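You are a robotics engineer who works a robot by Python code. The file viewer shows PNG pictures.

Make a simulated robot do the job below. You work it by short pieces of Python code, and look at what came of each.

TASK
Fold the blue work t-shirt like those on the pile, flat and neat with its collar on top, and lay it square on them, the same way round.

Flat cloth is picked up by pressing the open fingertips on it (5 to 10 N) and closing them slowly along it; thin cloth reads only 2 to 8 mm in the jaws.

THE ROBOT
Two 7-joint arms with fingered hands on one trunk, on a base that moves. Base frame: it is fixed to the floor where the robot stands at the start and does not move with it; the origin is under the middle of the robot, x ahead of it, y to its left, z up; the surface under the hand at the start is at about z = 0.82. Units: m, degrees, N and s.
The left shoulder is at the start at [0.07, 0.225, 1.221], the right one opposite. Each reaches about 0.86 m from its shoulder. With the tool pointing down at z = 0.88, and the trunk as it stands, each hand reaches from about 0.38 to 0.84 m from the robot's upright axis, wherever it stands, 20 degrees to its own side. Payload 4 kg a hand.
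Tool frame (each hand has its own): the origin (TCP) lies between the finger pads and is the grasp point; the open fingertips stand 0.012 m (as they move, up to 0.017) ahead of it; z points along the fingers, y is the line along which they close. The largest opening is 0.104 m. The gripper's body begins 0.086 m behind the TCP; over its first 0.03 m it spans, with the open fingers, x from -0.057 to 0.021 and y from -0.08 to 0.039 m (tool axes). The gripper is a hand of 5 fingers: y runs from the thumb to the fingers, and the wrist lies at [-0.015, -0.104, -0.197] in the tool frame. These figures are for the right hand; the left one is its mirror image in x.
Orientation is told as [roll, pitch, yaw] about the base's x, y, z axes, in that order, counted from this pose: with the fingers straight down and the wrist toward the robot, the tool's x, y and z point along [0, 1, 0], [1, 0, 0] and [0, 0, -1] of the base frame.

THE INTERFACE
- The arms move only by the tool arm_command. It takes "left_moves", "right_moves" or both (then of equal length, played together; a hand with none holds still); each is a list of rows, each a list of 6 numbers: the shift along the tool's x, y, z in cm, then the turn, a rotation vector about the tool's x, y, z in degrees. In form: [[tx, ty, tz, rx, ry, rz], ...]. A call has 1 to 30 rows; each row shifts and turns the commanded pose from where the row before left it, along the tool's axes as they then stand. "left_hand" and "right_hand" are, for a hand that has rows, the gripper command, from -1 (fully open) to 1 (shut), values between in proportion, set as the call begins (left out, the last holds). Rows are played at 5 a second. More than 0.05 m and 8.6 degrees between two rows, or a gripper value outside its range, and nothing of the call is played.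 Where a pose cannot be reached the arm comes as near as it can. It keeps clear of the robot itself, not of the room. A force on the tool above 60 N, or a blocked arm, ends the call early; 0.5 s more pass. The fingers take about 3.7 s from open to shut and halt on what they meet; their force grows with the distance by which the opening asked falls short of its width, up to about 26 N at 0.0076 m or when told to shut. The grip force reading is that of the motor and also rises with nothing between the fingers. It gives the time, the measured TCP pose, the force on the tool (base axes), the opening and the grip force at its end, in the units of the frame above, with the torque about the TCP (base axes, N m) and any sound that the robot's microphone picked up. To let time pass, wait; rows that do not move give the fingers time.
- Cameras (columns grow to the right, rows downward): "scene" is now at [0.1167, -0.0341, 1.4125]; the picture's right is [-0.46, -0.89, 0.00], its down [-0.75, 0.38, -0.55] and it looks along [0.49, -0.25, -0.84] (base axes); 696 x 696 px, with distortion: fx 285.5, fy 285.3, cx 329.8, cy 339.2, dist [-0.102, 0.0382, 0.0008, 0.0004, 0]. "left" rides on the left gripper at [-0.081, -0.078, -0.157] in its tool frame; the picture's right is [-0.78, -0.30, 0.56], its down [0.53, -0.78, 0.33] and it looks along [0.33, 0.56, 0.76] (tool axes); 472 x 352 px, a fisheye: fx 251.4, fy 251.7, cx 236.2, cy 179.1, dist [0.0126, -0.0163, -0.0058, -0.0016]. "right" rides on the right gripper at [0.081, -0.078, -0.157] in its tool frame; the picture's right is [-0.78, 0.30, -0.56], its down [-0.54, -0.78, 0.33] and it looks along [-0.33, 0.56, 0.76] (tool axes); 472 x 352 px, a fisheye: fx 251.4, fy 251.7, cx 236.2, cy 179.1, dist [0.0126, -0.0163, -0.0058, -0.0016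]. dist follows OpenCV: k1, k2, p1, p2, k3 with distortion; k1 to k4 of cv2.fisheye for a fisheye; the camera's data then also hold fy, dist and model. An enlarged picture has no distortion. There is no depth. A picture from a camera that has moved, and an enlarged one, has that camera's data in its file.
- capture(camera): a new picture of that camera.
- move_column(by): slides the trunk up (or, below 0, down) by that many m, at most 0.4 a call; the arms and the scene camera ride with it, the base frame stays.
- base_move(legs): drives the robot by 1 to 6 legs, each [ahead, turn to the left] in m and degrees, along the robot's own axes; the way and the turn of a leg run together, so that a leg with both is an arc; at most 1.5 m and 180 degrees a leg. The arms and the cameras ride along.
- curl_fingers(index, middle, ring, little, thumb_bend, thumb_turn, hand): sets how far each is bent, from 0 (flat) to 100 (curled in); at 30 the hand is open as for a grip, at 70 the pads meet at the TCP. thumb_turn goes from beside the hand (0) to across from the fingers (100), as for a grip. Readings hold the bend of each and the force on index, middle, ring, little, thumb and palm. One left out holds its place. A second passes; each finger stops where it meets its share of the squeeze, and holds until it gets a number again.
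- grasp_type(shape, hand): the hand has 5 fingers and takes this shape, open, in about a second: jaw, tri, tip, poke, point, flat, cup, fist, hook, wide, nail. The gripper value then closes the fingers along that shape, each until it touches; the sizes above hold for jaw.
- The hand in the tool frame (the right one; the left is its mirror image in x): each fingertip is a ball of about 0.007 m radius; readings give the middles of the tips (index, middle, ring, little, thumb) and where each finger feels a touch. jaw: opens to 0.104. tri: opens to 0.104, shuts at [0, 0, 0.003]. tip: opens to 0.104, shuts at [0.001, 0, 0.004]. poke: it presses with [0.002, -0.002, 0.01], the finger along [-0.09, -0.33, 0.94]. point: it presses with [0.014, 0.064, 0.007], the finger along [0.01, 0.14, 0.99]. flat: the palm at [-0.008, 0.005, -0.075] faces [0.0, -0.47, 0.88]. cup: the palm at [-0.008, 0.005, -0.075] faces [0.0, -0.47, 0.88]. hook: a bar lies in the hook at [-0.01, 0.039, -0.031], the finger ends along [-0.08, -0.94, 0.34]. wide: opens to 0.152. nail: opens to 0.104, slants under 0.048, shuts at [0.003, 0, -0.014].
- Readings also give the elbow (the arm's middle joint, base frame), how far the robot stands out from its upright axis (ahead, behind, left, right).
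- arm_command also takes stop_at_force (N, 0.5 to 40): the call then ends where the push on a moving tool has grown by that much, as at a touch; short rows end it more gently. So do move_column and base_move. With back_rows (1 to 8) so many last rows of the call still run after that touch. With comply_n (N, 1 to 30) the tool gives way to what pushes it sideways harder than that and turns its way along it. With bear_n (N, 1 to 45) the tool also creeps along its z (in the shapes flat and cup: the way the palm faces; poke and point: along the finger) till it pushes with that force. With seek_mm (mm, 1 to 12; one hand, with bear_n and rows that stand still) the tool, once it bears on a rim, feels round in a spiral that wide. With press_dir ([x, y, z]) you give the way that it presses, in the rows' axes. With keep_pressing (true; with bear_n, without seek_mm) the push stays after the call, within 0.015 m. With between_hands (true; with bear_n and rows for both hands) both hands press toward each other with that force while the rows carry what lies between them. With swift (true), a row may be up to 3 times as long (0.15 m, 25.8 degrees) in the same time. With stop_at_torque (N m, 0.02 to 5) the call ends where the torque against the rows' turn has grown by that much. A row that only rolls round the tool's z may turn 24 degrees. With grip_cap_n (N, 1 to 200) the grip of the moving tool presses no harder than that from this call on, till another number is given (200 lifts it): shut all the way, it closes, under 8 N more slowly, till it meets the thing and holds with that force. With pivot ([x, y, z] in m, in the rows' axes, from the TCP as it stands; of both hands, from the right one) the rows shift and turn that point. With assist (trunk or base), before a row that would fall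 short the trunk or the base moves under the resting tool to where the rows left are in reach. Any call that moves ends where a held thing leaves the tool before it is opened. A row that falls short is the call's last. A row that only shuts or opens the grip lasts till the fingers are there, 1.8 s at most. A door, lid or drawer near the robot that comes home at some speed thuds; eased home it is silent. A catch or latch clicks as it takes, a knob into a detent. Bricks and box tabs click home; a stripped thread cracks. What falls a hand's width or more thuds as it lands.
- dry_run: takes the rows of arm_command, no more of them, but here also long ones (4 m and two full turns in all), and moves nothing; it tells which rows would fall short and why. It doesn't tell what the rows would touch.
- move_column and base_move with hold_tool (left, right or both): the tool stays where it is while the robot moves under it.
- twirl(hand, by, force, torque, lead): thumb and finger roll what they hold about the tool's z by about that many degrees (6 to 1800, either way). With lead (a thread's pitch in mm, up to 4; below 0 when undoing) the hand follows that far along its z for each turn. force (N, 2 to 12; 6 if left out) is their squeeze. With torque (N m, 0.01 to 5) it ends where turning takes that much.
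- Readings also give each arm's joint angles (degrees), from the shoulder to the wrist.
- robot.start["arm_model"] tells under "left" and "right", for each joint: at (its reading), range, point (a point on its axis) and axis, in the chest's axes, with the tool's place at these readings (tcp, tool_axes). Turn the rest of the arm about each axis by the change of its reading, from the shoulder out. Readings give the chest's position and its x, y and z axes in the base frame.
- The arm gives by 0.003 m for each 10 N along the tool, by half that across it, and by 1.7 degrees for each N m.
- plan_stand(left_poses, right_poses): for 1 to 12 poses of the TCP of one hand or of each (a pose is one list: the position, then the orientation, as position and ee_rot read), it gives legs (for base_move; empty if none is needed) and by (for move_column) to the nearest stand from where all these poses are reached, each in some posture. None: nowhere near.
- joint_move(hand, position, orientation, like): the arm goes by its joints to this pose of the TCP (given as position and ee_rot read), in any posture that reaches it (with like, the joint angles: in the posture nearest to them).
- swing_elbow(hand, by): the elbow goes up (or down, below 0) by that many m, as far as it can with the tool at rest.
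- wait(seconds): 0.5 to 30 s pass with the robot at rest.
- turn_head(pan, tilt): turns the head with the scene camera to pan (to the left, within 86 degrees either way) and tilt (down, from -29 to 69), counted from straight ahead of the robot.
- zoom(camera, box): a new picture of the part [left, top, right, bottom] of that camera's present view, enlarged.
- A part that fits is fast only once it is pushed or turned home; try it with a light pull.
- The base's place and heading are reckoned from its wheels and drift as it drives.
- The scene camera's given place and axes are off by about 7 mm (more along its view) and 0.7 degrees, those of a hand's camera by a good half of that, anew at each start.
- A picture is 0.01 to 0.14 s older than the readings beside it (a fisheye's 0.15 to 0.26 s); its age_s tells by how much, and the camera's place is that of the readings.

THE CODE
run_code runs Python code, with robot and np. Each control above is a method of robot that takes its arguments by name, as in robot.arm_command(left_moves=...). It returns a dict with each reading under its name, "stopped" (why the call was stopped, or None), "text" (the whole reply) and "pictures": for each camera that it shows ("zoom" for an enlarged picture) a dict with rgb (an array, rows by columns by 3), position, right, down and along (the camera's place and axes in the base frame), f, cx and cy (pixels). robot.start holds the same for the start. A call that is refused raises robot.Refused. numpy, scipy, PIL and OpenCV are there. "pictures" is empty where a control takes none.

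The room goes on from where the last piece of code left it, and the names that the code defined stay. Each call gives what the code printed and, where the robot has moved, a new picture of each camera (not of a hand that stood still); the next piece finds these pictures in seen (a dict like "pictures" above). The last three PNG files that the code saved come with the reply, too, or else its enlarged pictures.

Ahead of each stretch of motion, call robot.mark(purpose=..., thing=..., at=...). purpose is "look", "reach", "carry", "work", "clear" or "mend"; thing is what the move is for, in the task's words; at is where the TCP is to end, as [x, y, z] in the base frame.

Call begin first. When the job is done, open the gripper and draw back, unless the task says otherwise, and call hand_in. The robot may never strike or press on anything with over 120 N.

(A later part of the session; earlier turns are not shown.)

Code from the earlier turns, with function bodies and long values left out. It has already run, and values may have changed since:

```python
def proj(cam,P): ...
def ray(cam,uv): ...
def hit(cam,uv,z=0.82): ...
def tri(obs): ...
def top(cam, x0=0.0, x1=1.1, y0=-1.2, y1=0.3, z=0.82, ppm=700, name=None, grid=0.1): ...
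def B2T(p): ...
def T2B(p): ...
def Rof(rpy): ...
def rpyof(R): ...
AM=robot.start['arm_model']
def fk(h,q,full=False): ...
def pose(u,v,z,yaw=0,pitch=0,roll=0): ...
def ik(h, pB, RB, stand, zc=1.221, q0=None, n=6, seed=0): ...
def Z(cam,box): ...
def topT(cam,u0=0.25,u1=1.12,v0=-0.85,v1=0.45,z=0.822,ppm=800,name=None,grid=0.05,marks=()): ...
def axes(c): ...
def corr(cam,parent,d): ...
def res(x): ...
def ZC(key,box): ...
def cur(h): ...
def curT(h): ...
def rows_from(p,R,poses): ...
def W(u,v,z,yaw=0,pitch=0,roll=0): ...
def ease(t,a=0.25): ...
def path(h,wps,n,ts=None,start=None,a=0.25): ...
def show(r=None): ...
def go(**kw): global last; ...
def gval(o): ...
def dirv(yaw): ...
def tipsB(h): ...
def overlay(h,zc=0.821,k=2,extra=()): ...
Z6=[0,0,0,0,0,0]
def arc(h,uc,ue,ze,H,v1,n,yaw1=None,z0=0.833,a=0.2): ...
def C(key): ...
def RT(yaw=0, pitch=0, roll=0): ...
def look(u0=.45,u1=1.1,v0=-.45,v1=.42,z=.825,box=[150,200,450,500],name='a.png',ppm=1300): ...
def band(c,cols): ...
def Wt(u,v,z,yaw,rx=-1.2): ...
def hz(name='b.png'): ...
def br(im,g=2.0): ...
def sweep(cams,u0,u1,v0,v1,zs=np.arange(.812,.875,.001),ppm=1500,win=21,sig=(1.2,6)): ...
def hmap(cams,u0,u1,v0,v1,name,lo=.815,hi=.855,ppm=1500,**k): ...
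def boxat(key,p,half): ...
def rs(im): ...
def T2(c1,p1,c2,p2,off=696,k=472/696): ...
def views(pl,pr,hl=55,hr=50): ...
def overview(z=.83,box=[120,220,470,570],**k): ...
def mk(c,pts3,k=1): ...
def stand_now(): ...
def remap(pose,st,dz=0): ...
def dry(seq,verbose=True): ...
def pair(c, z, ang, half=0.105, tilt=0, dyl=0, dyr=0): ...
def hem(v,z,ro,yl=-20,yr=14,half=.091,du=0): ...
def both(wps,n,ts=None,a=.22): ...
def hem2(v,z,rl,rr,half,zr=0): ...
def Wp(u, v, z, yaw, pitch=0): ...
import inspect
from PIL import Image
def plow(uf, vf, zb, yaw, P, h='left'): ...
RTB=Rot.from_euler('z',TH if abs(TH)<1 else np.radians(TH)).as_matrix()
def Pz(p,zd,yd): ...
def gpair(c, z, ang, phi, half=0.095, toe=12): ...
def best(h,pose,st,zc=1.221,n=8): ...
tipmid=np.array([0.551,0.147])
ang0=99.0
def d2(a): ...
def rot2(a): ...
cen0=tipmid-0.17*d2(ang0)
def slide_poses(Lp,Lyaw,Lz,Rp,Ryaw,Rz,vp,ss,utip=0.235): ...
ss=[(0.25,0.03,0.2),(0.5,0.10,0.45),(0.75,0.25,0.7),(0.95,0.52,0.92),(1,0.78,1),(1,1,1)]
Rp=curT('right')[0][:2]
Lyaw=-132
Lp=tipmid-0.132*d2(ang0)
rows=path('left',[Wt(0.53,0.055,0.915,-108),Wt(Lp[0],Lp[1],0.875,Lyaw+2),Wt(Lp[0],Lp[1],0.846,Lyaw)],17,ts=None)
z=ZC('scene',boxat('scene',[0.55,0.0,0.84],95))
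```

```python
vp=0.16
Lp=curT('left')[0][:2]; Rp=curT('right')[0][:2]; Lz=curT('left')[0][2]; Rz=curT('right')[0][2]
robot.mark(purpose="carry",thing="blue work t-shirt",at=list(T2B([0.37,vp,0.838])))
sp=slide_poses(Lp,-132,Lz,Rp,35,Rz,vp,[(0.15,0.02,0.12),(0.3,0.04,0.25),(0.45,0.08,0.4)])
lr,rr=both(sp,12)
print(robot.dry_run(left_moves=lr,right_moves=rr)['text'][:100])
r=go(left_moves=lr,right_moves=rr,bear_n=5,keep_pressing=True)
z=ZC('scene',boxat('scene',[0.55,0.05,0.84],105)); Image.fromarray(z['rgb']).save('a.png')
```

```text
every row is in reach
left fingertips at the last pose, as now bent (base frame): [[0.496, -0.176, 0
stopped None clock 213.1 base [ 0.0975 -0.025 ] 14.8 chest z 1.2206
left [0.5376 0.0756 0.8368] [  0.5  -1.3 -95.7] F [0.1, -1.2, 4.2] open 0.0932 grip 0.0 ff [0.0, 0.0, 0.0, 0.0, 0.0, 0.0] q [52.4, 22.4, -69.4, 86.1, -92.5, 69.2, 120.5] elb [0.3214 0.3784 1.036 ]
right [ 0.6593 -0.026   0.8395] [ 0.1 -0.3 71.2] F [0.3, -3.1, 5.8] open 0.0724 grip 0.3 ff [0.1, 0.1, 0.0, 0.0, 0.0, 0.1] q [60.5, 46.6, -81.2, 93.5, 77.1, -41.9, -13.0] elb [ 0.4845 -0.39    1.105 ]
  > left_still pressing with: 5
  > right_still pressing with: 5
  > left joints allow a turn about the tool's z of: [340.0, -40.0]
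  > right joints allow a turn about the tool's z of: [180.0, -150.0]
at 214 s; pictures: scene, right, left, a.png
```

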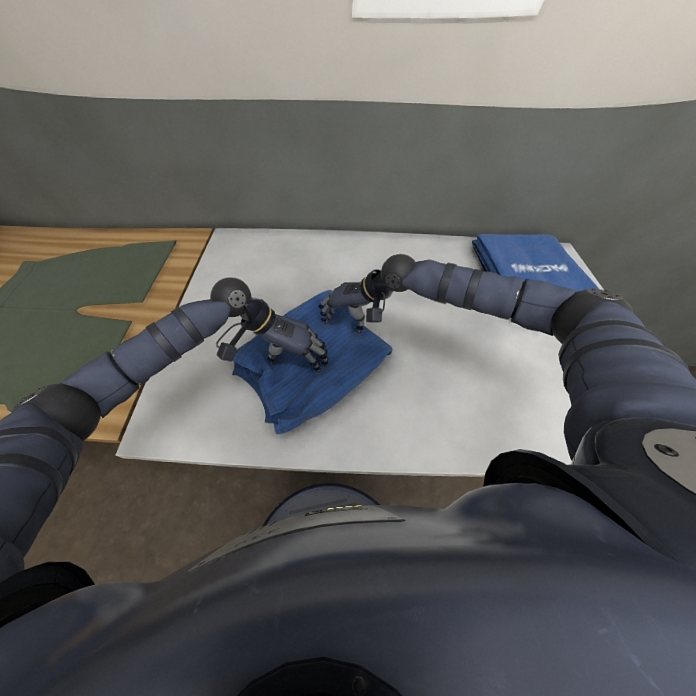

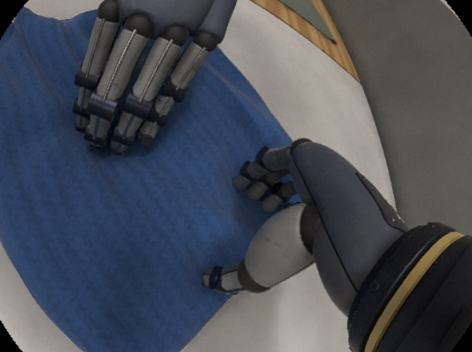

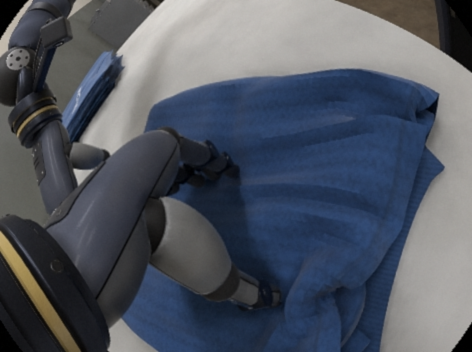

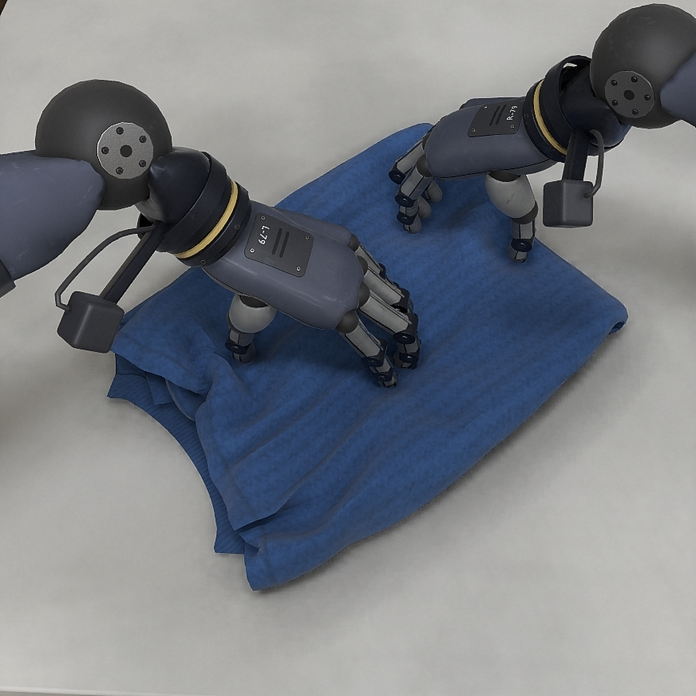

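```python
sp=slide_poses(Lp,-132,Lz,Rp,35,Rz,vp,[(0.6,0.13,0.55),(0.75,0.22,0.7),(0.9,0.38,0.87),(1.0,0.6,0.99),(1.0,0.72,1.0)])
lr,rr=both(sp,17)
print(robot.dry_run(left_moves=lr,right_moves=rr)['text'][:200])
r=go(left_moves=lr,right_moves=rr,bear_n=5,keep_pressing=True)
cs=ZC('scene',boxat('scene',[0.42,0.16,0.84],115)); Image.fromarray(cs['rgb']).save('a.png')
topT(cs,0.2,0.68,-0.05,0.38,z=0.828,ppm=1800,name='b.png',grid=0.05)
```

```text
every row is in reach
left fingertips at the last pose, as now bent (base frame): [[0.455, -0.055, 0.83], [0.474, -0.058, 0.832], [0.491, -0.053, 0.836], [0.504, -0.045, 0.853], [0.428, 0.049, 0.833]]
stopped None clock 221.6 base [ 0.0975 -0.025 ] 14.8 chest z 1.2206
left [0.4173 0.1606 0.8366] [  0.   -1.2 -51. ] F [2.0, 1.2, 4.0] open 0.0894 grip 0.1 ff [0.1, 0.0, 0.1, 0.0, 0.1, 0.1] q [21.2, 49.5, -51.8, 127.2, -129.6, 57.7, 173.7] elb [0.1335 0.4659 1.014 ]
right [0.5758 0.1741 0.8393] [  0.1  -0.4 116. ] F [3.4, -1.1, 6.7] open 0.0724 grip 0.5 ff [0.0, 0.0, 0.1, 0.0, 0.0, 0.1] q [62.6, 12.0, -79.0, 68.8, 93.3, -60.4, -55.0] elb [ 0.5162 -0.1974  1.073 ]
  > left_still pressing with: 5
  > right_still pressing with: 5
  > left joints allow a turn about the tool's z of: [300.0, -30.0]
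  > right joints allow a turn about the tool's z of: [180.0, -50.0]
at 223 s; pictures: scene, right, left, a.png, b.png
```

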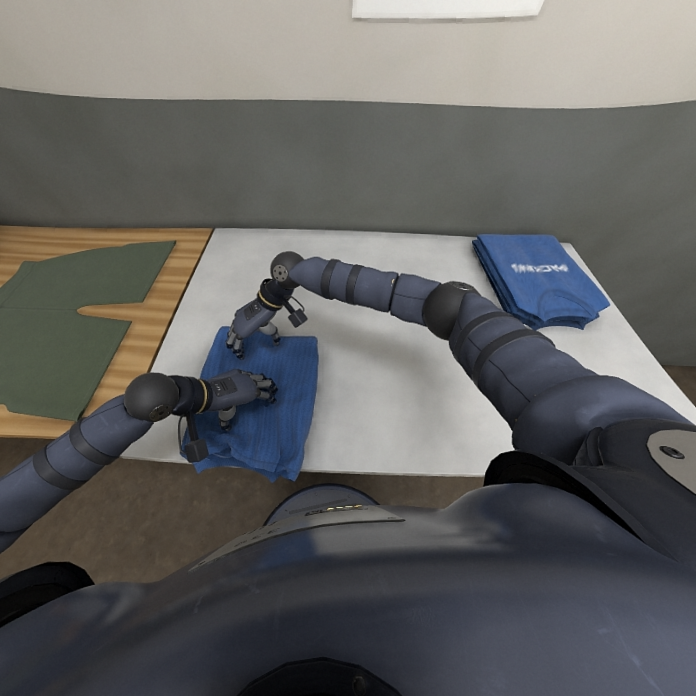

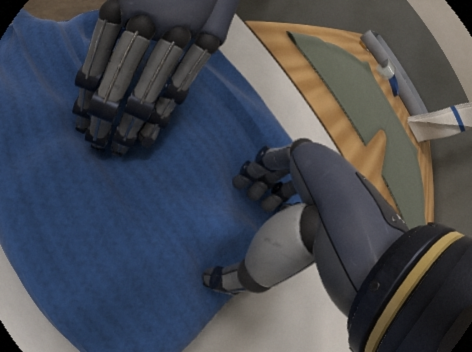

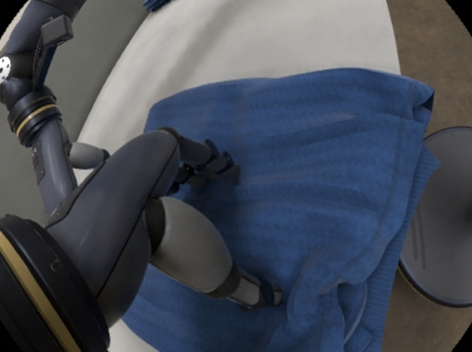

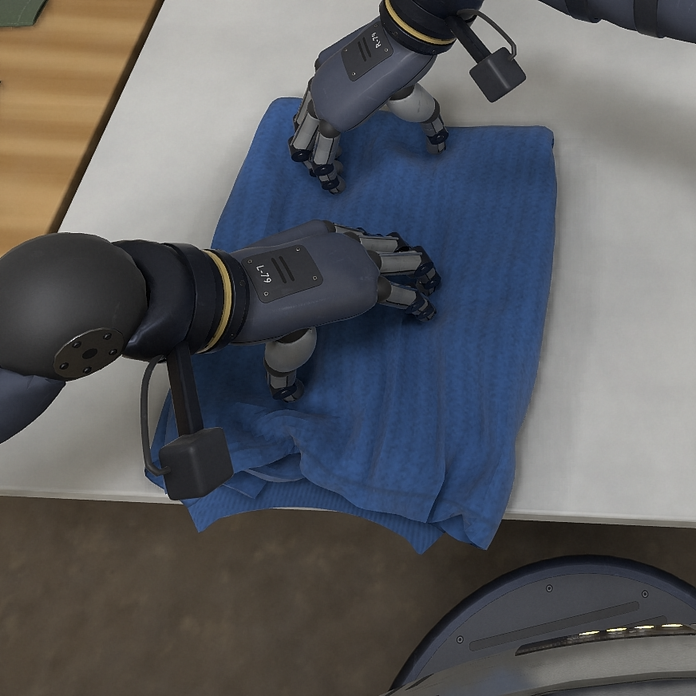

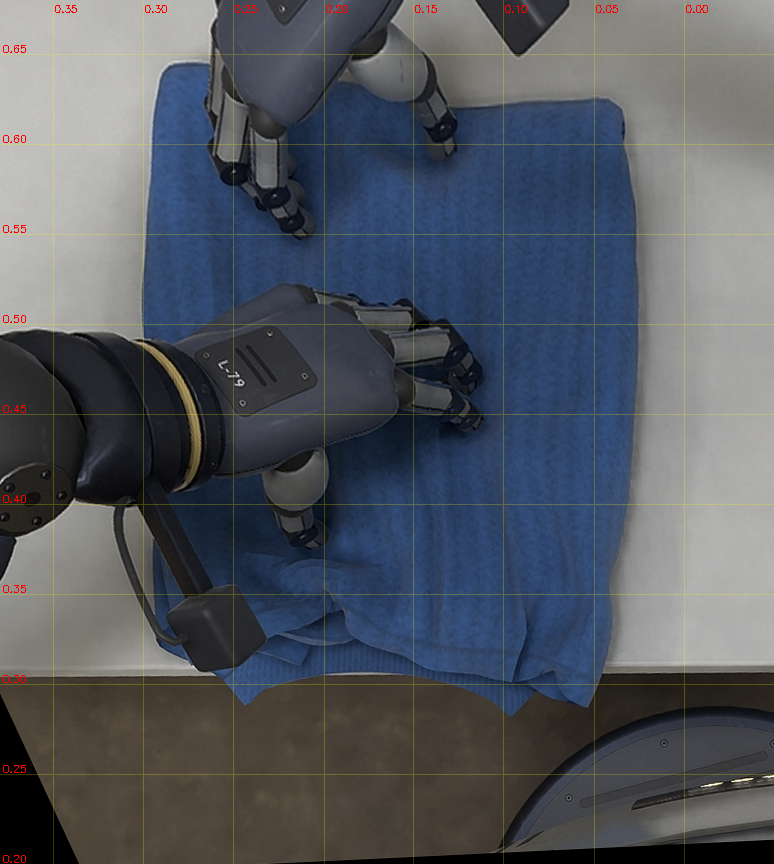

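```python
pl=curT('left')[0]; pr=curT('right')[0]
sp=[(Wt(pl[0]-0.058,pl[1],pl[2],-51),W(pr[0]-0.058,pr[1]+0.002,pr[2],116))]
lr,rr=both(sp,8)
print(robot.dry_run(left_moves=lr,right_moves=rr)['text'][:300])
vc=0.168
L,Rr=gpair((0.288,vc),0.822,180,78)
for hd in (95,103,110):
  for su in (0.10,0.14):
    for sv in (-0.38,-0.43):
        st=(su,vc+sv,hd)
        o=[]
        for h,pose,q0 in (('left',L,[0,0,-60,105,20,-73,146]),('right',Rr,[74,20,-113,70,80,-97,-10])):
            q,c,pts=ik(h,pose[0],pose[1],st,q0=np.array(q0,float),n=1)
            rg=np.array(AM[h]['range']); m=np.minimum(q-rg[:,0],rg[:,1]-q).min()
            o.append('%s %.0e m%3d %s'%(h[0],c,m,np.round(q).astype(int)))
        print(st,*o)
```

```text
every row is in reach
left fingertips at the last pose, as now bent (base frame): [[0.401, -0.033, 0.829], [0.42, -0.036, 0.83], [0.437, -0.032, 0.834], [0.45, -0.024, 0.852], [0.375, 0.07, 0.832]]
right fingertips at the last pose, as now bent (base frame): [[0.536, 0.013, 0.833], [0.553, 0.012, 0.
(0.1, -0.212, 95) l 2e-07 m 18 [-10  -5 -52 109  11 -71 143] r 9e-08 m 16 [  76   14 -116   70   79  -98  -12]
(0.1, -0.262, 95) l 2e-07 m 18 [ -1  -5 -50 103  18 -71 145] r 1e-07 m 15 [  73   10 -111   54   74  -99  -23]
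(0.14, -0.212, 95) l 2e-07 m 22 [-12   0 -47 115  15 -73 140] r 3e-06 m 14 [  74    8 -114   65   79 -101  -12]
(0.14, -0.262, 95) l 2e-07 m 22 [ -3  -1 -46 109  21 -73 141] r 5e-07 m 13 [  71    3 -109   47   74 -101  -24]
(0.1, -0.212, 103) l 2e-07 m 17 [ -6  -6 -57 105  14 -72 142] r 8e-08 m 17 [  76   26 -117   79   80  -97   -6]
(0.1, -0.262, 103) l 2e-07 m 16 [  4  -7 -57  98  21 -70 144] r 1e-07 m 17 [  74   22 -113   66   78  -98  -17]
(0.14, -0.212, 103) l 2e-07 m 21 [ -7  -1 -53 110  18 -73 139] r 8e-08 m 17 [  76   19 -117   75   83  -98   -6]
(0.14, -0.262, 103) l 2e-07 m 20 [  2  -2 -53 104  24 -73 141] r 1e-07 m 16 [  74   16 -113   61   80  -99  -16]
(0.1, -0.212, 110) l 7e-06 m 16 [ -2  -7 -64 101  18 -71 143] r 9e-08 m 18 [  75   36 -116   86   79  -97   -3]
(0.1, -0.262, 110) l 4e-06 m 15 [ 11  -7 -67  94  26 -68 148] r 1e-07 m 17 [  75   33 -113   74   78  -97  -12]
(0.14, -0.212, 110) l 2e-07 m 20 [ -4  -3 -59 107  20 -74 138] r 8e-08 m 17 [  76   30 -116   82   82  -97   -1]
(0.14, -0.262, 110) l 2e-07 m 18 [  7  -4 -59  99  27 -72 141] r 9e-08 m 17 [  75   27 -114   70   81  -98  -11]
at 225 s; pictures: scene
```

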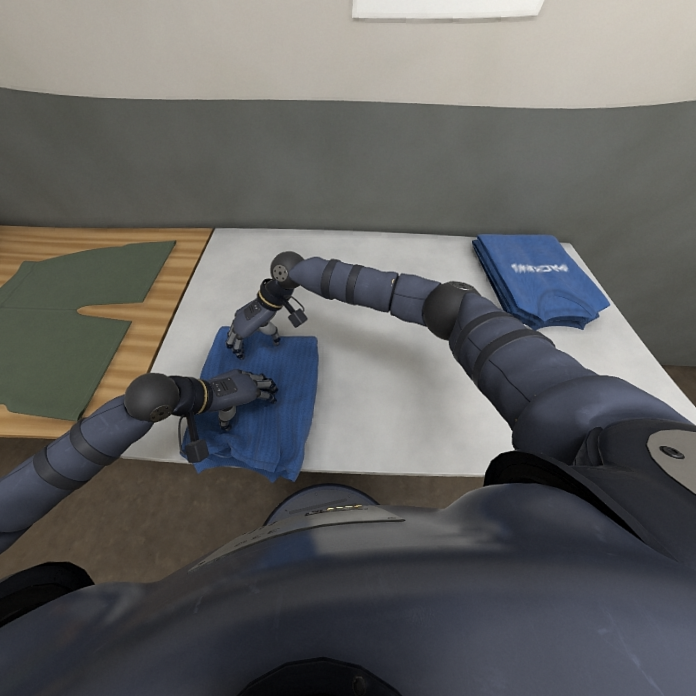

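```python
r=go(left_moves=lr,right_moves=rr,bear_n=5,keep_pressing=True)
cs=ZC('scene',boxat('scene',[0.36,0.16,0.84],115)); Image.fromarray(cs['rgb']).save('a.png')
topT(cs,0.15,0.62,-0.05,0.38,z=0.825,ppm=1800,name='b.png',grid=0.05)
```

```text
stopped None clock 229.3 base [ 0.0975 -0.025 ] 14.8 chest z 1.2211
left [0.3587 0.1604 0.8367] [  0.   -1.2 -50.9] F [0.5, 0.6, 5.6] open 0.0894 grip 0.1 ff [0.0, 0.1, 0.1, 0.0, 0.1, 0.1] q [6.5, 53.4, -44.1, 136.2, -135.2, 57.6, 173.7] elb [0.0761 0.4667 1.016 ]
right [0.5173 0.1758 0.8397] [  0.3  -0.1 115.9] F [0.9, -0.7, 6.0] open 0.0728 grip 0.1 ff [0.0, 0.0, 0.1, 0.0, 0.1, 0.1] q [60.8, 14.5, -81.8, 82.0, 86.3, -57.2, -42.5] elb [ 0.5131 -0.2137  1.065 ]
  > left_still pressing with: 5
  > right_still pressing with: 5
  > left joints allow a turn about the tool's z of: [290.0, -20.0]
  > right joints allow a turn about the tool's z of: [140.0, -90.0]
at 231 s; pictures: scene, right, left, a.png, b.png
```

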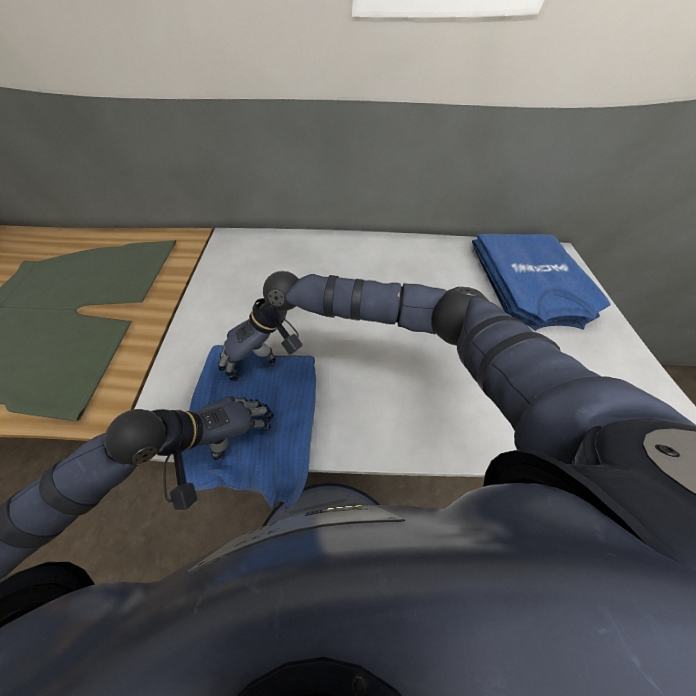

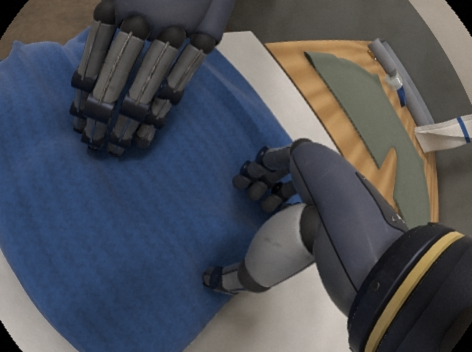

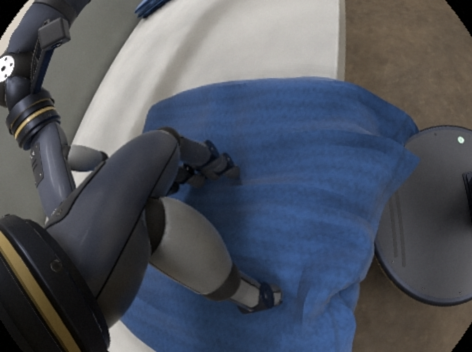

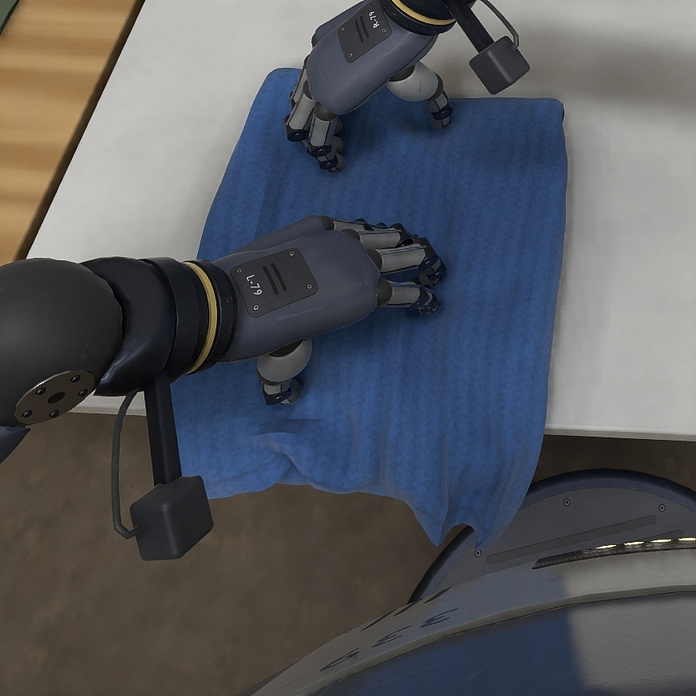

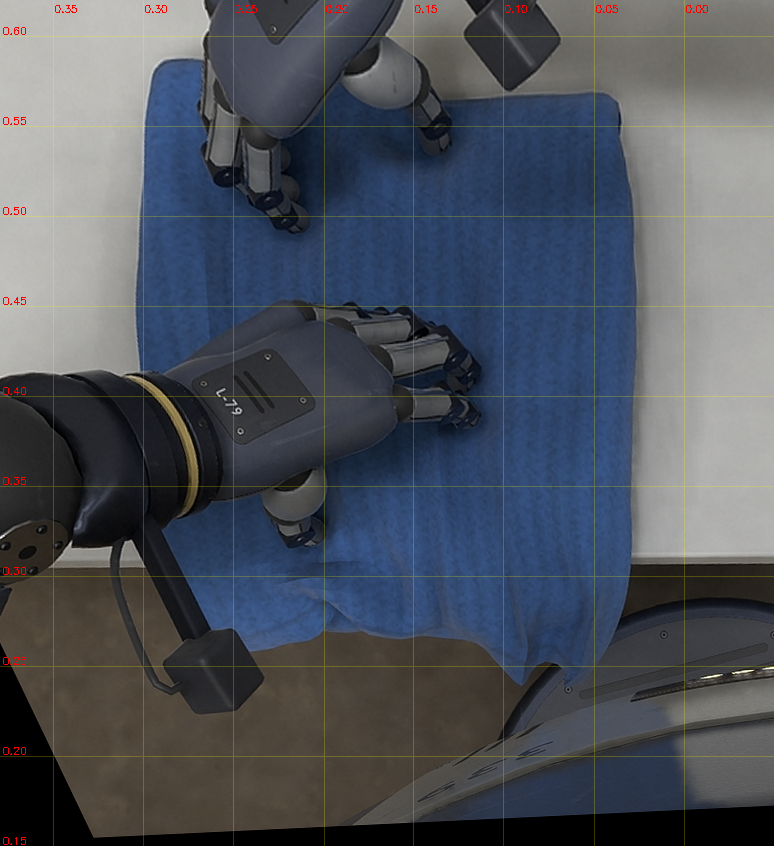

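```python
pl=curT('left')[0]
robot.mark(purpose="reach",thing="shoulders of the blue work t-shirt",at=list(T2B([0.288,0.075,0.82])))
rows=path('left',[Wt(pl[0],pl[1],0.875,-52),Wt(pl[0]+0.02,pl[1]+0.02,0.94,-62)],7)
print(robot.dry_run(left_moves=rows)['text'][:200])
r=go(left_moves=rows,left_hand=-1)
cs=ZC('scene',boxat('scene',[0.33,0.16,0.83],100)); Image.fromarray(cs['rgb']).save('a.png')
```

```text
every row is in reach
left fingertips at the last pose, as now bent (base frame): [[0.418, -0.022, 0.933], [0.436, -0.03, 0.935], [0.453, -0.029, 0.939], [0.467, -0.023, 0.956], [0.412, 0.082, 0.936]]
stopped None clock 233.3 base [ 0.0975 -0.025 ] 14.8 chest z 1.2203
left [0.3785 0.1804 0.9376] [ -0.1  -0.9 -61.8] F [-0.5, -0.8, -1.5] open 0.1015 grip 0.1 ff [0.0, 0.1, 0.0, 0.0, 0.0, 0.0] q [16.2, 48.4, -26.8, 139.1, -109.8, 79.6, 162.6] elb [0.1207 0.4629 1.008 ]
right [0.5173 0.1759 0.84  ] [  0.3   0.  115.9] F [0.9, -2.3, 5.4] open 0.0728 grip 0.2 ff [0.1, 0.0, 0.0, 0.0, 0.0, 0.0] q [60.9, 14.5, -81.7, 82.0, 86.3, -57.4, -42.4] elb [ 0.5131 -0.2137  1.065 ]
  > right_still pressing with: 5
  > left joints allow a turn about the tool's z of: [240.0, -10.0]
at 233 s; pictures: scene, left, a.png
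```

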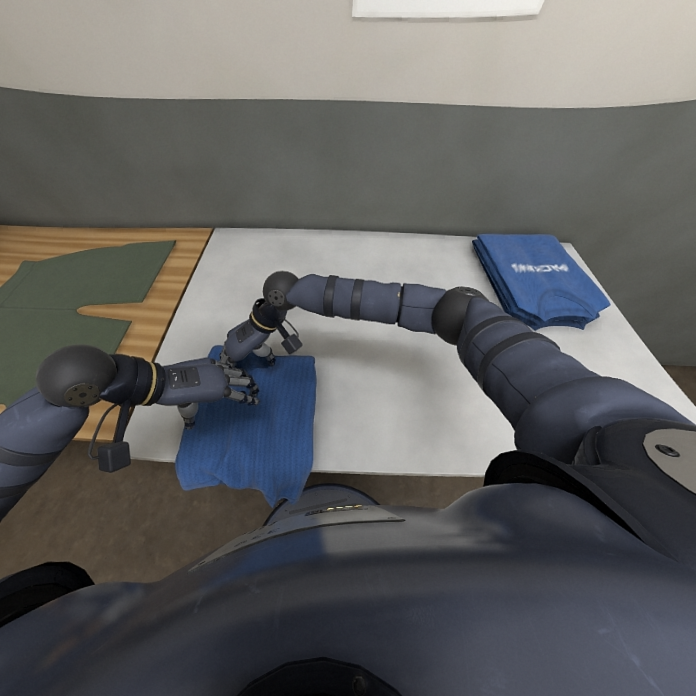

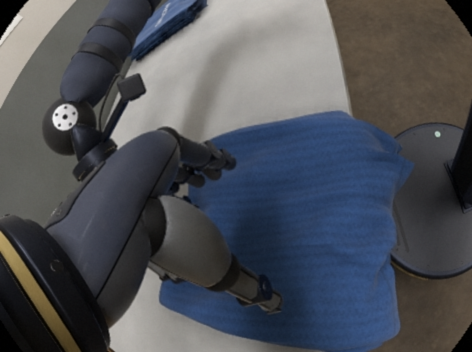

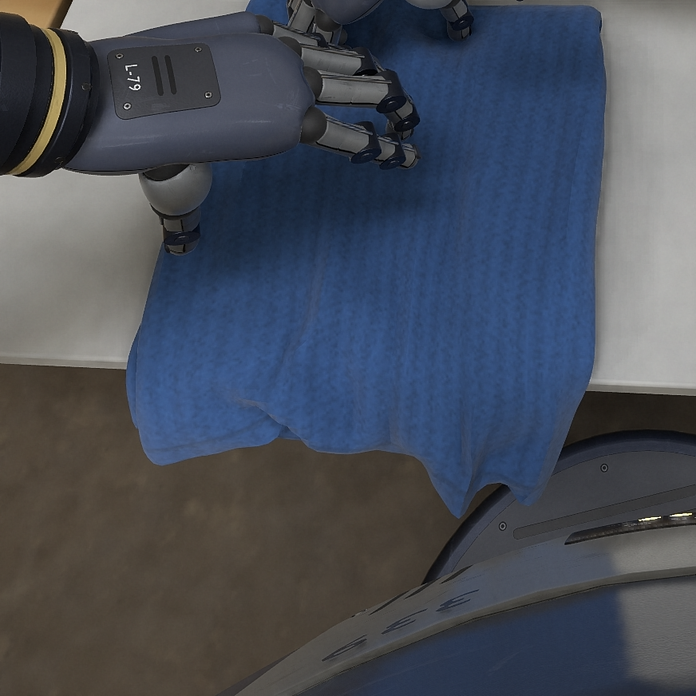

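```python
r=robot.base_move(legs=[[-0.06,88],[-0.17,0]],hold_tool='right'); last=r; show(r)
print(r['text'][:600])
```

```text
stopped None clock 242.2 base [ 0.0681 -0.0531] 71.4 chest z 1.2198
left [0.0523 0.2986 0.9378] [ 0.1 -0.6 -5.4] F [-2.6, 0.1, 0.2] open 0.1015 grip 0.1 ff [0.0, 0.0, 0.0, 0.0, 0.0, 0.0] q [16.5, 48.3, -26.9, 139.2, -110.0, 80.0, 162.8] elb [-0.3237  0.241   1.008 ]
right [0.5127 0.1803 0.8396] [  0.4   0.  116.7] F [0.3, 3.0, 4.9] open 0.0734 grip 0.5 ff [0.1, 0.1, 0.0, 0.0, 0.0, 0.0] q [39.2, 91.9, -77.9, 118.8, 92.0, -21.0, -30.0] elb [ 0.6198 -0.1549  1.216 ]
  > right_still pressing with: 5
  > cut short: leg 1
clock: 242.2
left_position: [0.1594, 0.2578, 0.9378]
left_ee_rot: [0.1, -0.6, -27.2]
left_force: [-2.6, 0.1, 0.2]
left_torque: [0.25, -0.34, 0.06]
left_opening: 0.1015
left_grasp_force: 0.1
left_shape: jaw
left_bend: [30.0, 30.0, 30.0, 32.0, 31.0, 97.0]
left_finger forces: [0.0, 0.0, 0.0, 0.0, 0.0, 0.0]
left_fingertips: [[-0.006, 0.0578, 0.0031], [0.0104, 0.0589, 0.0042], [0.0284, 0.0607, -0.0009], [0.0436, 0.0553, -0.0176], [0.0, -0.0598, 0.0027]]
left_joint angles: [16.5, 48.3, -26.9, 139.2, -110.0, 80.0, 162.8]
left_elbow: [-0.211, 0.344, 1.008]
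right_position: [0.543, -0.023, 0.8396]
right
at 242 s; pictures: scene, right, left
```

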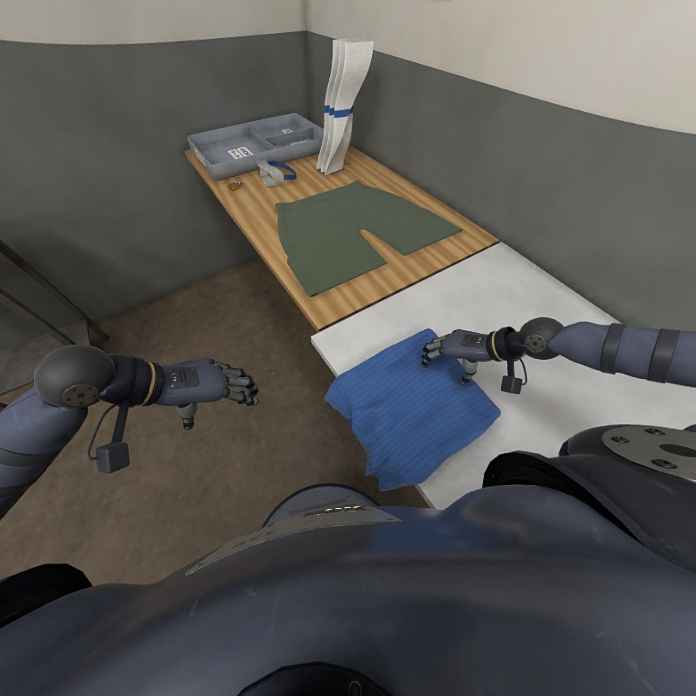

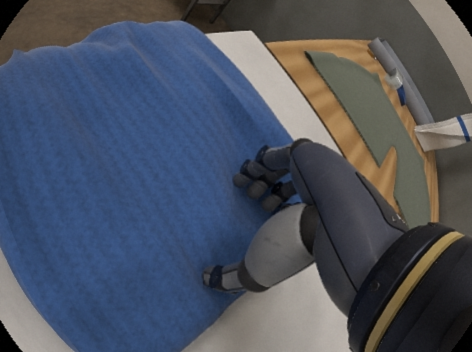

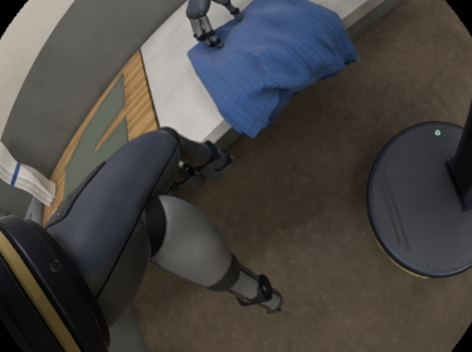

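```python
print(r['text'][-900:])
zl=ZC('left',[210,0,380,170]); Image.fromarray(br(zl['rgb'],1.5)).resize((944,944),Image.LANCZOS).save('a.png')
cs=ZC('scene',boxat('scene',[0.33,0.16,0.82],90)); Image.fromarray(br(cs['rgb'],1.3)).save('b.png')
```

```text
344, 1.008]
right_position: [0.543, -0.023, 0.8396]
right_ee_rot: [0.4, 0.0, 94.9]
right_force: [0.3, 3.0, 4.9]
right_still pressing with: 5
right_torque: [-0.12, 0.46, 0.19]
right_opening: 0.0734
right_grasp_force: 0.5
right_shape: jaw
right_bend: [41.0, 43.0, 47.0, 48.0, 42.0, 99.0]
right_finger forces: [0.1, 0.1, 0.0, 0.0, 0.0, 0.0]
right_fingertips: [[0.0058, 0.0441, 0.004], [-0.0103, 0.0417, 0.003], [-0.027, 0.0369, 0.0002], [-0.0419, 0.0342, -0.0094], [-0.0002, -0.0437, 0.0035]]
right_joint angles: [39.2, 91.9, -77.9, 118.8, 92.0, -21.0, -30.0]
right_elbow: [0.518, -0.374, 1.216]
trunk travel left (down, up): [-0.715, 0.225]
robot x, y, heading: [0.0435, -0.0746, 49.6]
stands out: [0.43, 0.27, 0.54, 0.62]
chest position: [0.0439, -0.0733, 1.2198]
chest axes: [[0.6497, 0.7602, 0.0002], [-0.7602, 0.6497, -0.0003], [-0.0004, 0.0001, 1.0]]
head pan, tilt: [-12.0, 56.0]
cut short: leg 1
at 242 s; pictures: a.png, b.png
```

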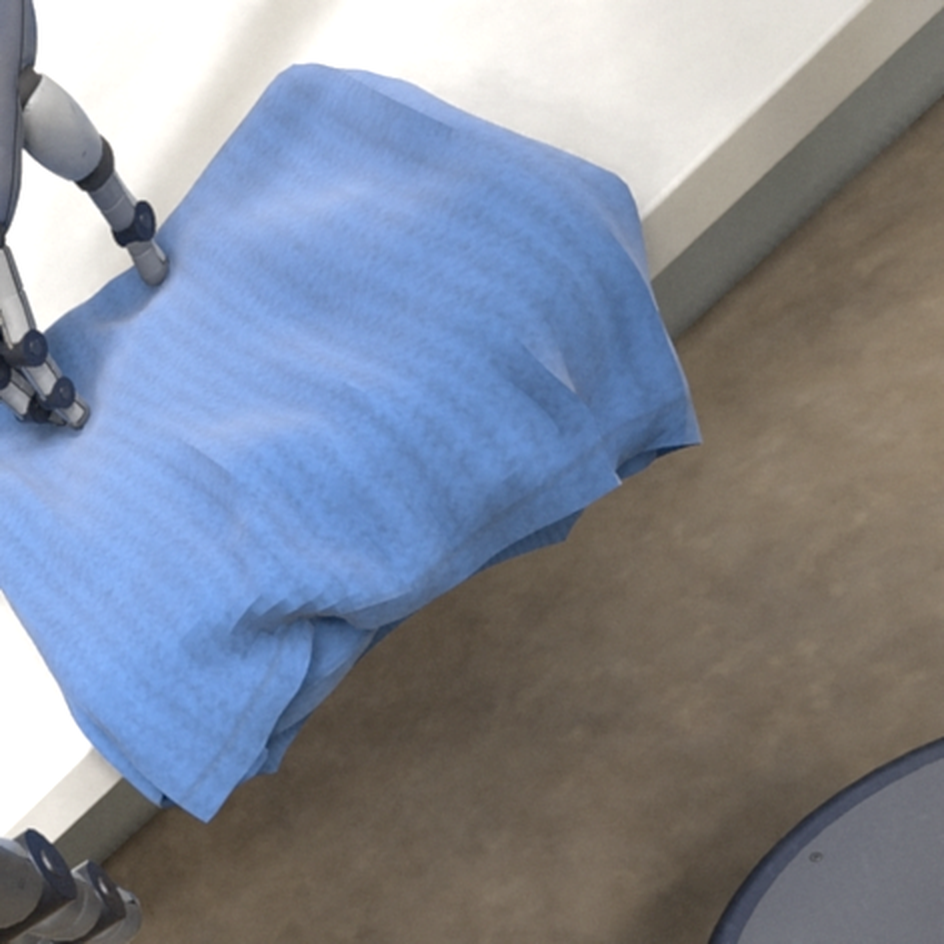

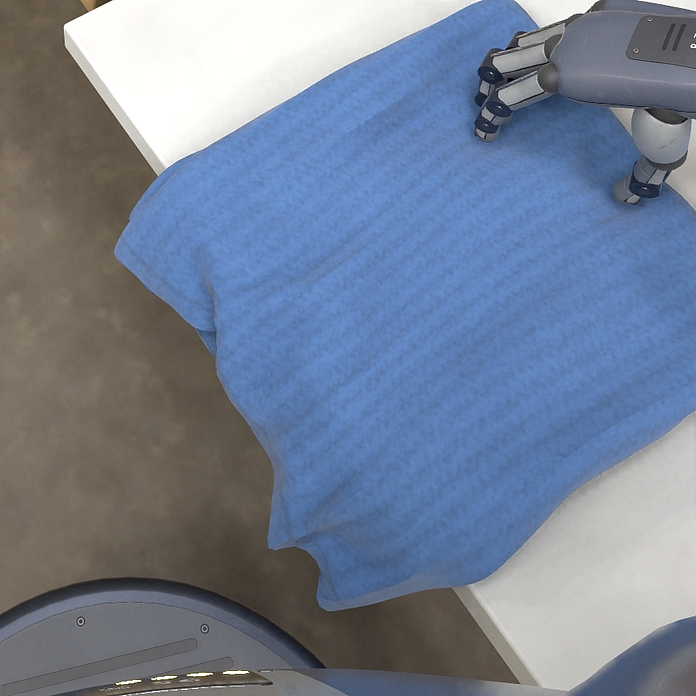

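```python
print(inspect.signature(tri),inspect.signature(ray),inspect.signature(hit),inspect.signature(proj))
def rayT(c,p):
    d=ray(c,*p) if len(inspect.signature(ray).parameters)==3 else ray(c,p)
    if isinstance(d,tuple): d=d[1]
    d=np.array(d,float).ravel()
    return B2T(np.array(c['position'])),RTB.T@(d/np.linalg.norm(d))
def triT(c1,p1,c2,p2):
    o1,d1=rayT(c1,p1); o2,d2_=rayT(c2,p2)
    t=np.linalg.lstsq(np.c_[d1,-d2_],o2-o1,rcond=None)[0]
    a=o1+t[0]*d1; b=o2+t[1]*d2_
    return np.round((a+b)/2,4),round(float(np.linalg.norm(a-b)),4)
def planeT(c,p,ax,val):
    o,d=rayT(c,p); return np.round(o+d*(val-o[ax])/d[ax],4)
for n,pl_,ps_ in [('near hem',(702,443),(327,610)),('pleat',(620,483),(272,548)),('far hem',(207,821),(115,255)),('far sh',(162,806),(128,220))]:
    print(n,triT(zl,np.array(pl_)/2,cs,ps_))
print('near tip',planeT(zl,np.array((566,541))/2,1,0.098),'far tip',planeT(zl,np.array((276,771))/2,1,0.245))
print('edge top',planeT(zl,np.array((860,5))/2,2,0.818),planeT(zl,np.array((645,215))/2,2,0.818),planeT(zl,np.array((90,750))/2,2,0.818))
print('edge bottom',planeT(zl,np.array((940,20))/2,0,0.309),planeT(zl,np.array((652,280))/2,0,0.309),planeT(zl,np.array((120,778))/2,0,0.309))
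print('apron bottom',[planeT(zl,np.array((675,338))/2,0,u) for u in (0.32,0.34,0.36)])
print('scene edge',planeT(cs,(65,45),2,0.818),planeT(cs,(165,168),2,0.818),planeT(cs,(470,590),2,0.818))
```

```text
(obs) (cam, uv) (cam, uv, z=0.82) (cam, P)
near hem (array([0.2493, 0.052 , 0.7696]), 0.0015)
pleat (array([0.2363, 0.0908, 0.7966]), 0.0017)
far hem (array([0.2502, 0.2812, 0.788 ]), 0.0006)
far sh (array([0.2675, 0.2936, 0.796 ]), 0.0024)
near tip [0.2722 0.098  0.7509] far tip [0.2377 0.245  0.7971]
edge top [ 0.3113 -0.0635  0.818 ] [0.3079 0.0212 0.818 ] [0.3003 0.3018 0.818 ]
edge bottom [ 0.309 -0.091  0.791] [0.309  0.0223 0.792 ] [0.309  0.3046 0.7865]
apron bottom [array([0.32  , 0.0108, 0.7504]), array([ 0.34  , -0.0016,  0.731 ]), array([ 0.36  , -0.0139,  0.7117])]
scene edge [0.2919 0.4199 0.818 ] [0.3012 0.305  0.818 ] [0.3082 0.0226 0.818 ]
at 242 s; pictures: none, as the robot has not moved
```

```python
print(stand_now())
def drive_stands(legs,st=None,n=4):
    u,v,h=stand_now() if st is None else st; out=[]
    for a,t in legs:
        for i in range(n):
            for k in range(20):
                h+=t/n/40; u+=a/n/20*np.cos(np.radians(h)); v+=a/n/20*np.sin(np.radians(h)); h+=t/n/40
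            out.append((u,v,h))
    return out
for legs in ([[0,34],[-0.19,0]],[[-0.08,40],[-0.12,0],[0,-8]],[[-0.14,50],[-0.06,-18]]):
    sts=drive_stands(legs)
    rr=rows_from(*cur('right'),[remap(cur('right'),s) for s in sts])
    print(legs,np.round(sts[-1],3),robot.dry_run(right_moves=rr)['text'].split('\n')[0][:300])
vc=0.170
for st in [(0.115,-0.235,105),(0.10,-0.24,100),(0.09,-0.23,103),(0.13,-0.2,100)]:
  for phi,z in ((90,0.795),(98,0.795),(90,0.85)):
    L,Rr=gpair((0.29,vc),z,180,phi)
    o=[]
    for h,pose,q0 in (('left',L,[0,0,-60,105,20,-73,146]),('right',Rr,[74,20,-113,70,80,-97,-10])):
        q,c,pts=ik(h,pose[0],pose[1],st,q0=np.array(q0,float),n=1)
        rg=np.array(AM[h]['range']); m=np.minimum(q-rg[:,0],rg[:,1]-q).min()
        o.append('%s %.0e m%3d %s elb %s'%(h[0],c,m,np.round(q).astype(int),np.round(pts[3],2)))
    print(st,phi,z,*o)
```

```text
(np.float64(0.06809317400136726), np.float64(-0.053110541838880934), np.float64(71.4))
[[0, 34], [-0.19, 0]] [  0.119  -0.236 105.4  ] every row is in reach
[[-0.08, 40], [-0.12, 0], [0, -8]] [  0.114  -0.243 103.4  ] every row is in reach
[[-0.14, 50], [-0.06, -18]] [  0.106  -0.243 103.4  ] every row is in reach
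(0.115, -0.235, 105) 90 0.795 l 1e-07 m 22 [ -1  -1 -56  95  35 -55 132] elb [-0.1  -0.22  0.89] r 1e-07 m 11 [  68   16 -117   58   76 -103  -11] elb [0.31 0.2  1.09]
(0.115, -0.235, 105) 98 0.795 l 1e-07 m 25 [  1   2 -58  92  49 -46 125] elb [-0.12 -0.21  0.89] r 2e-07 m  7 [  65   11 -119   49   73 -108  -13] elb [0.28 0.18 1.07]
(0.115, -0.235, 105) 90 0.85 l 2e-07 m 20 [ -1  -2 -55 104  31 -64 138] elb [-0.09 -0.21  0.89] r 1e-07 m 10 [  78   18 -123   69   84 -104   -8] elb [0.32 0.21 1.15]
(0.1, -0.24, 100) 90 0.795 l 1e-07 m 21 [ -3  -1 -53  96  32 -54 134] elb [-0.11 -0.21  0.89] r 1e-07 m 11 [  67   10 -115   52   71 -104  -17] elb [0.3  0.17 1.08]
(0.1, -0.24, 100) 98 0.795 l 1e-07 m 24 [ -1   2 -54  92  46 -44 127] elb [-0.13 -0.2   0.89] r 2e-07 m  6 [  62    5 -114   41   65 -109  -20] elb [0.27 0.15 1.06]
(0.1, -0.24, 100) 90 0.85 l 2e-07 m 20 [ -3  -3 -53 105  29 -63 140] elb [-0.1  -0.21  0.89] r 1e-07 m 10 [  77   13 -122   63   81 -105  -13] elb [0.31 0.19 1.14]
(0.09, -0.23, 103) 90 0.795 l 2e-07 m 20 [ -2  -3 -56  94  31 -53 134] elb [-0.11 -0.21  0.89] r 1e-07 m 12 [  69   17 -118   61   74 -103  -12] elb [0.3  0.19 1.1 ]
(0.09, -0.23, 103) 98 0.795 l 1e-07 m 23 [ -1   0 -58  90  45 -44 128] elb [-0.13 -0.2   0.89] r 2e-07 m  7 [  65   12 -119   52   72 -107  -13] elb [0.28 0.19 1.08]
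(0.09, -0.23, 103) 90 0.85 l 2e-07 m 18 [ -3  -4 -56 103  28 -62 140] elb [-0.1  -0.21  0.89] r 1e-07 m 11 [  79   20 -123   71   83 -104   -8] elb [0.32 0.21 1.15]
(0.13, -0.2, 100) 90 0.795 l 1e-07 m 26 [-11   3 -50 104  31 -55 130] elb [-0.1  -0.22  0.89] r 1e-07 m 10 [  69    9 -119   59   78 -104   -8] elb [0.32 0.21 1.09]
(0.13, -0.2, 100) 98 0.795 l 9e-08 m 29 [ -9   6 -51 100  45 -46 124] elb [-0.12 -0.21  0.89] r 2e-07 m  5 [  65    4 -121   50   75 -109  -10] elb [0.29 0.2  1.07]
(0.13, -0.2, 100) 90 0.85 l 1e-07 m 24 [-11   1 -50 113  27 -64 136] elb [-0.09 -0.22  0.89] r 1e-07 m 10 [  79   11 -125   70   87 -105   -4] elb [0.33 0.23 1.15]
at 242 s; pictures: scene
```

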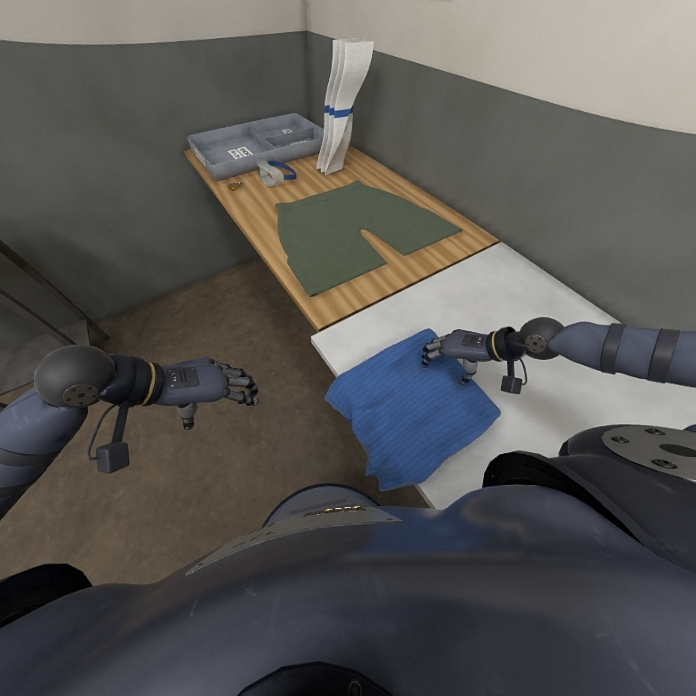

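```python
legs=[[-0.07,36],[-0.125,-4]]
print(np.round(drive_stands(legs)[-1],3))
r=robot.base_move(legs=legs,hold_tool='right'); last=r; show(r)
print(r['text'][-200:])
```

```text
[  0.101  -0.242 103.4  ]
stopped None clock 251.4 base [ 0.1076 -0.2495] 104.7 chest z 1.2192
left [-0.1008  0.0366  0.9379] [-0.1 -0.8 27.7] F [-1.1, -1.4, -1.3] open 0.1015 grip 0.0 ff [0.0, 0.0, 0.0, 0.1, 0.1, 0.1] q [16.5, 48.3, -26.7, 139.0, -109.4, 80.1, 162.4] elb [-0.3835 -0.218   1.007 ]
right [0.5127 0.1769 0.8397] [  0.    0.2 117. ] F [1.3, 1.0, 4.1] open 0.0722 grip 1.3 ff [0.0, 0.0, 0.0, 0.0, 0.1, 0.0] q [42.0, 107.9, -93.5, 112.8, 132.0, -3.6, -52.6] elb [ 0.6289 -0.0942  1.28  ]
  > right_still pressing with: 5
stands out: [0.39, 0.27, 0.54, 0.61]
chest position: [0.0062, -0.2682, 1.2192]
chest axes: [[0.1231, 0.9924, 0.0005], [-0.9924, 0.1231, -0.0001], [-0.0002, -0.0004, 1.0]]
head pan, tilt: [-12.0, 56.0]
at 251 s; pictures: scene, right, left
```

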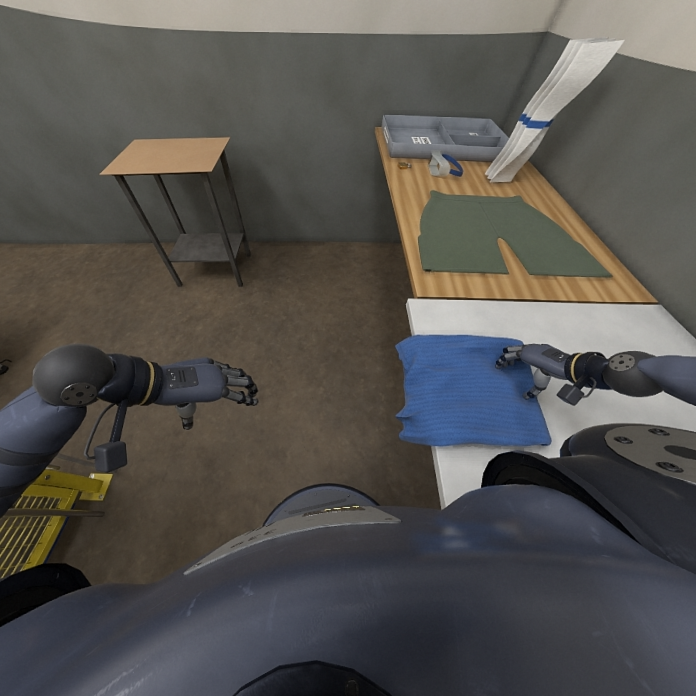

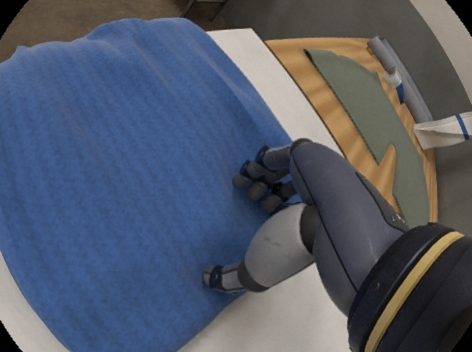

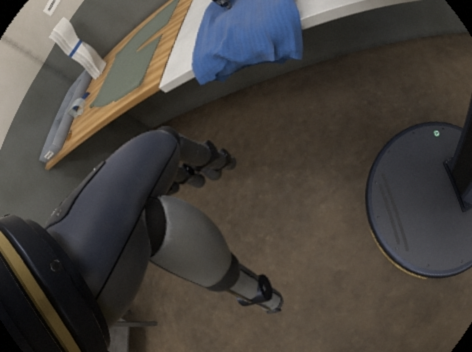

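```python
zl=ZC('left',[180,0,320,140]); Image.fromarray(br(zl['rgb'],1.6)).resize((944,944),Image.LANCZOS).save('a.png')
cs=ZC('scene',boxat('scene',[0.33,0.17,0.82],75)); Image.fromarray(br(cs['rgb'],1.3)).save('b.png')
```

```text
at 251 s; pictures: a.png, b.png
```

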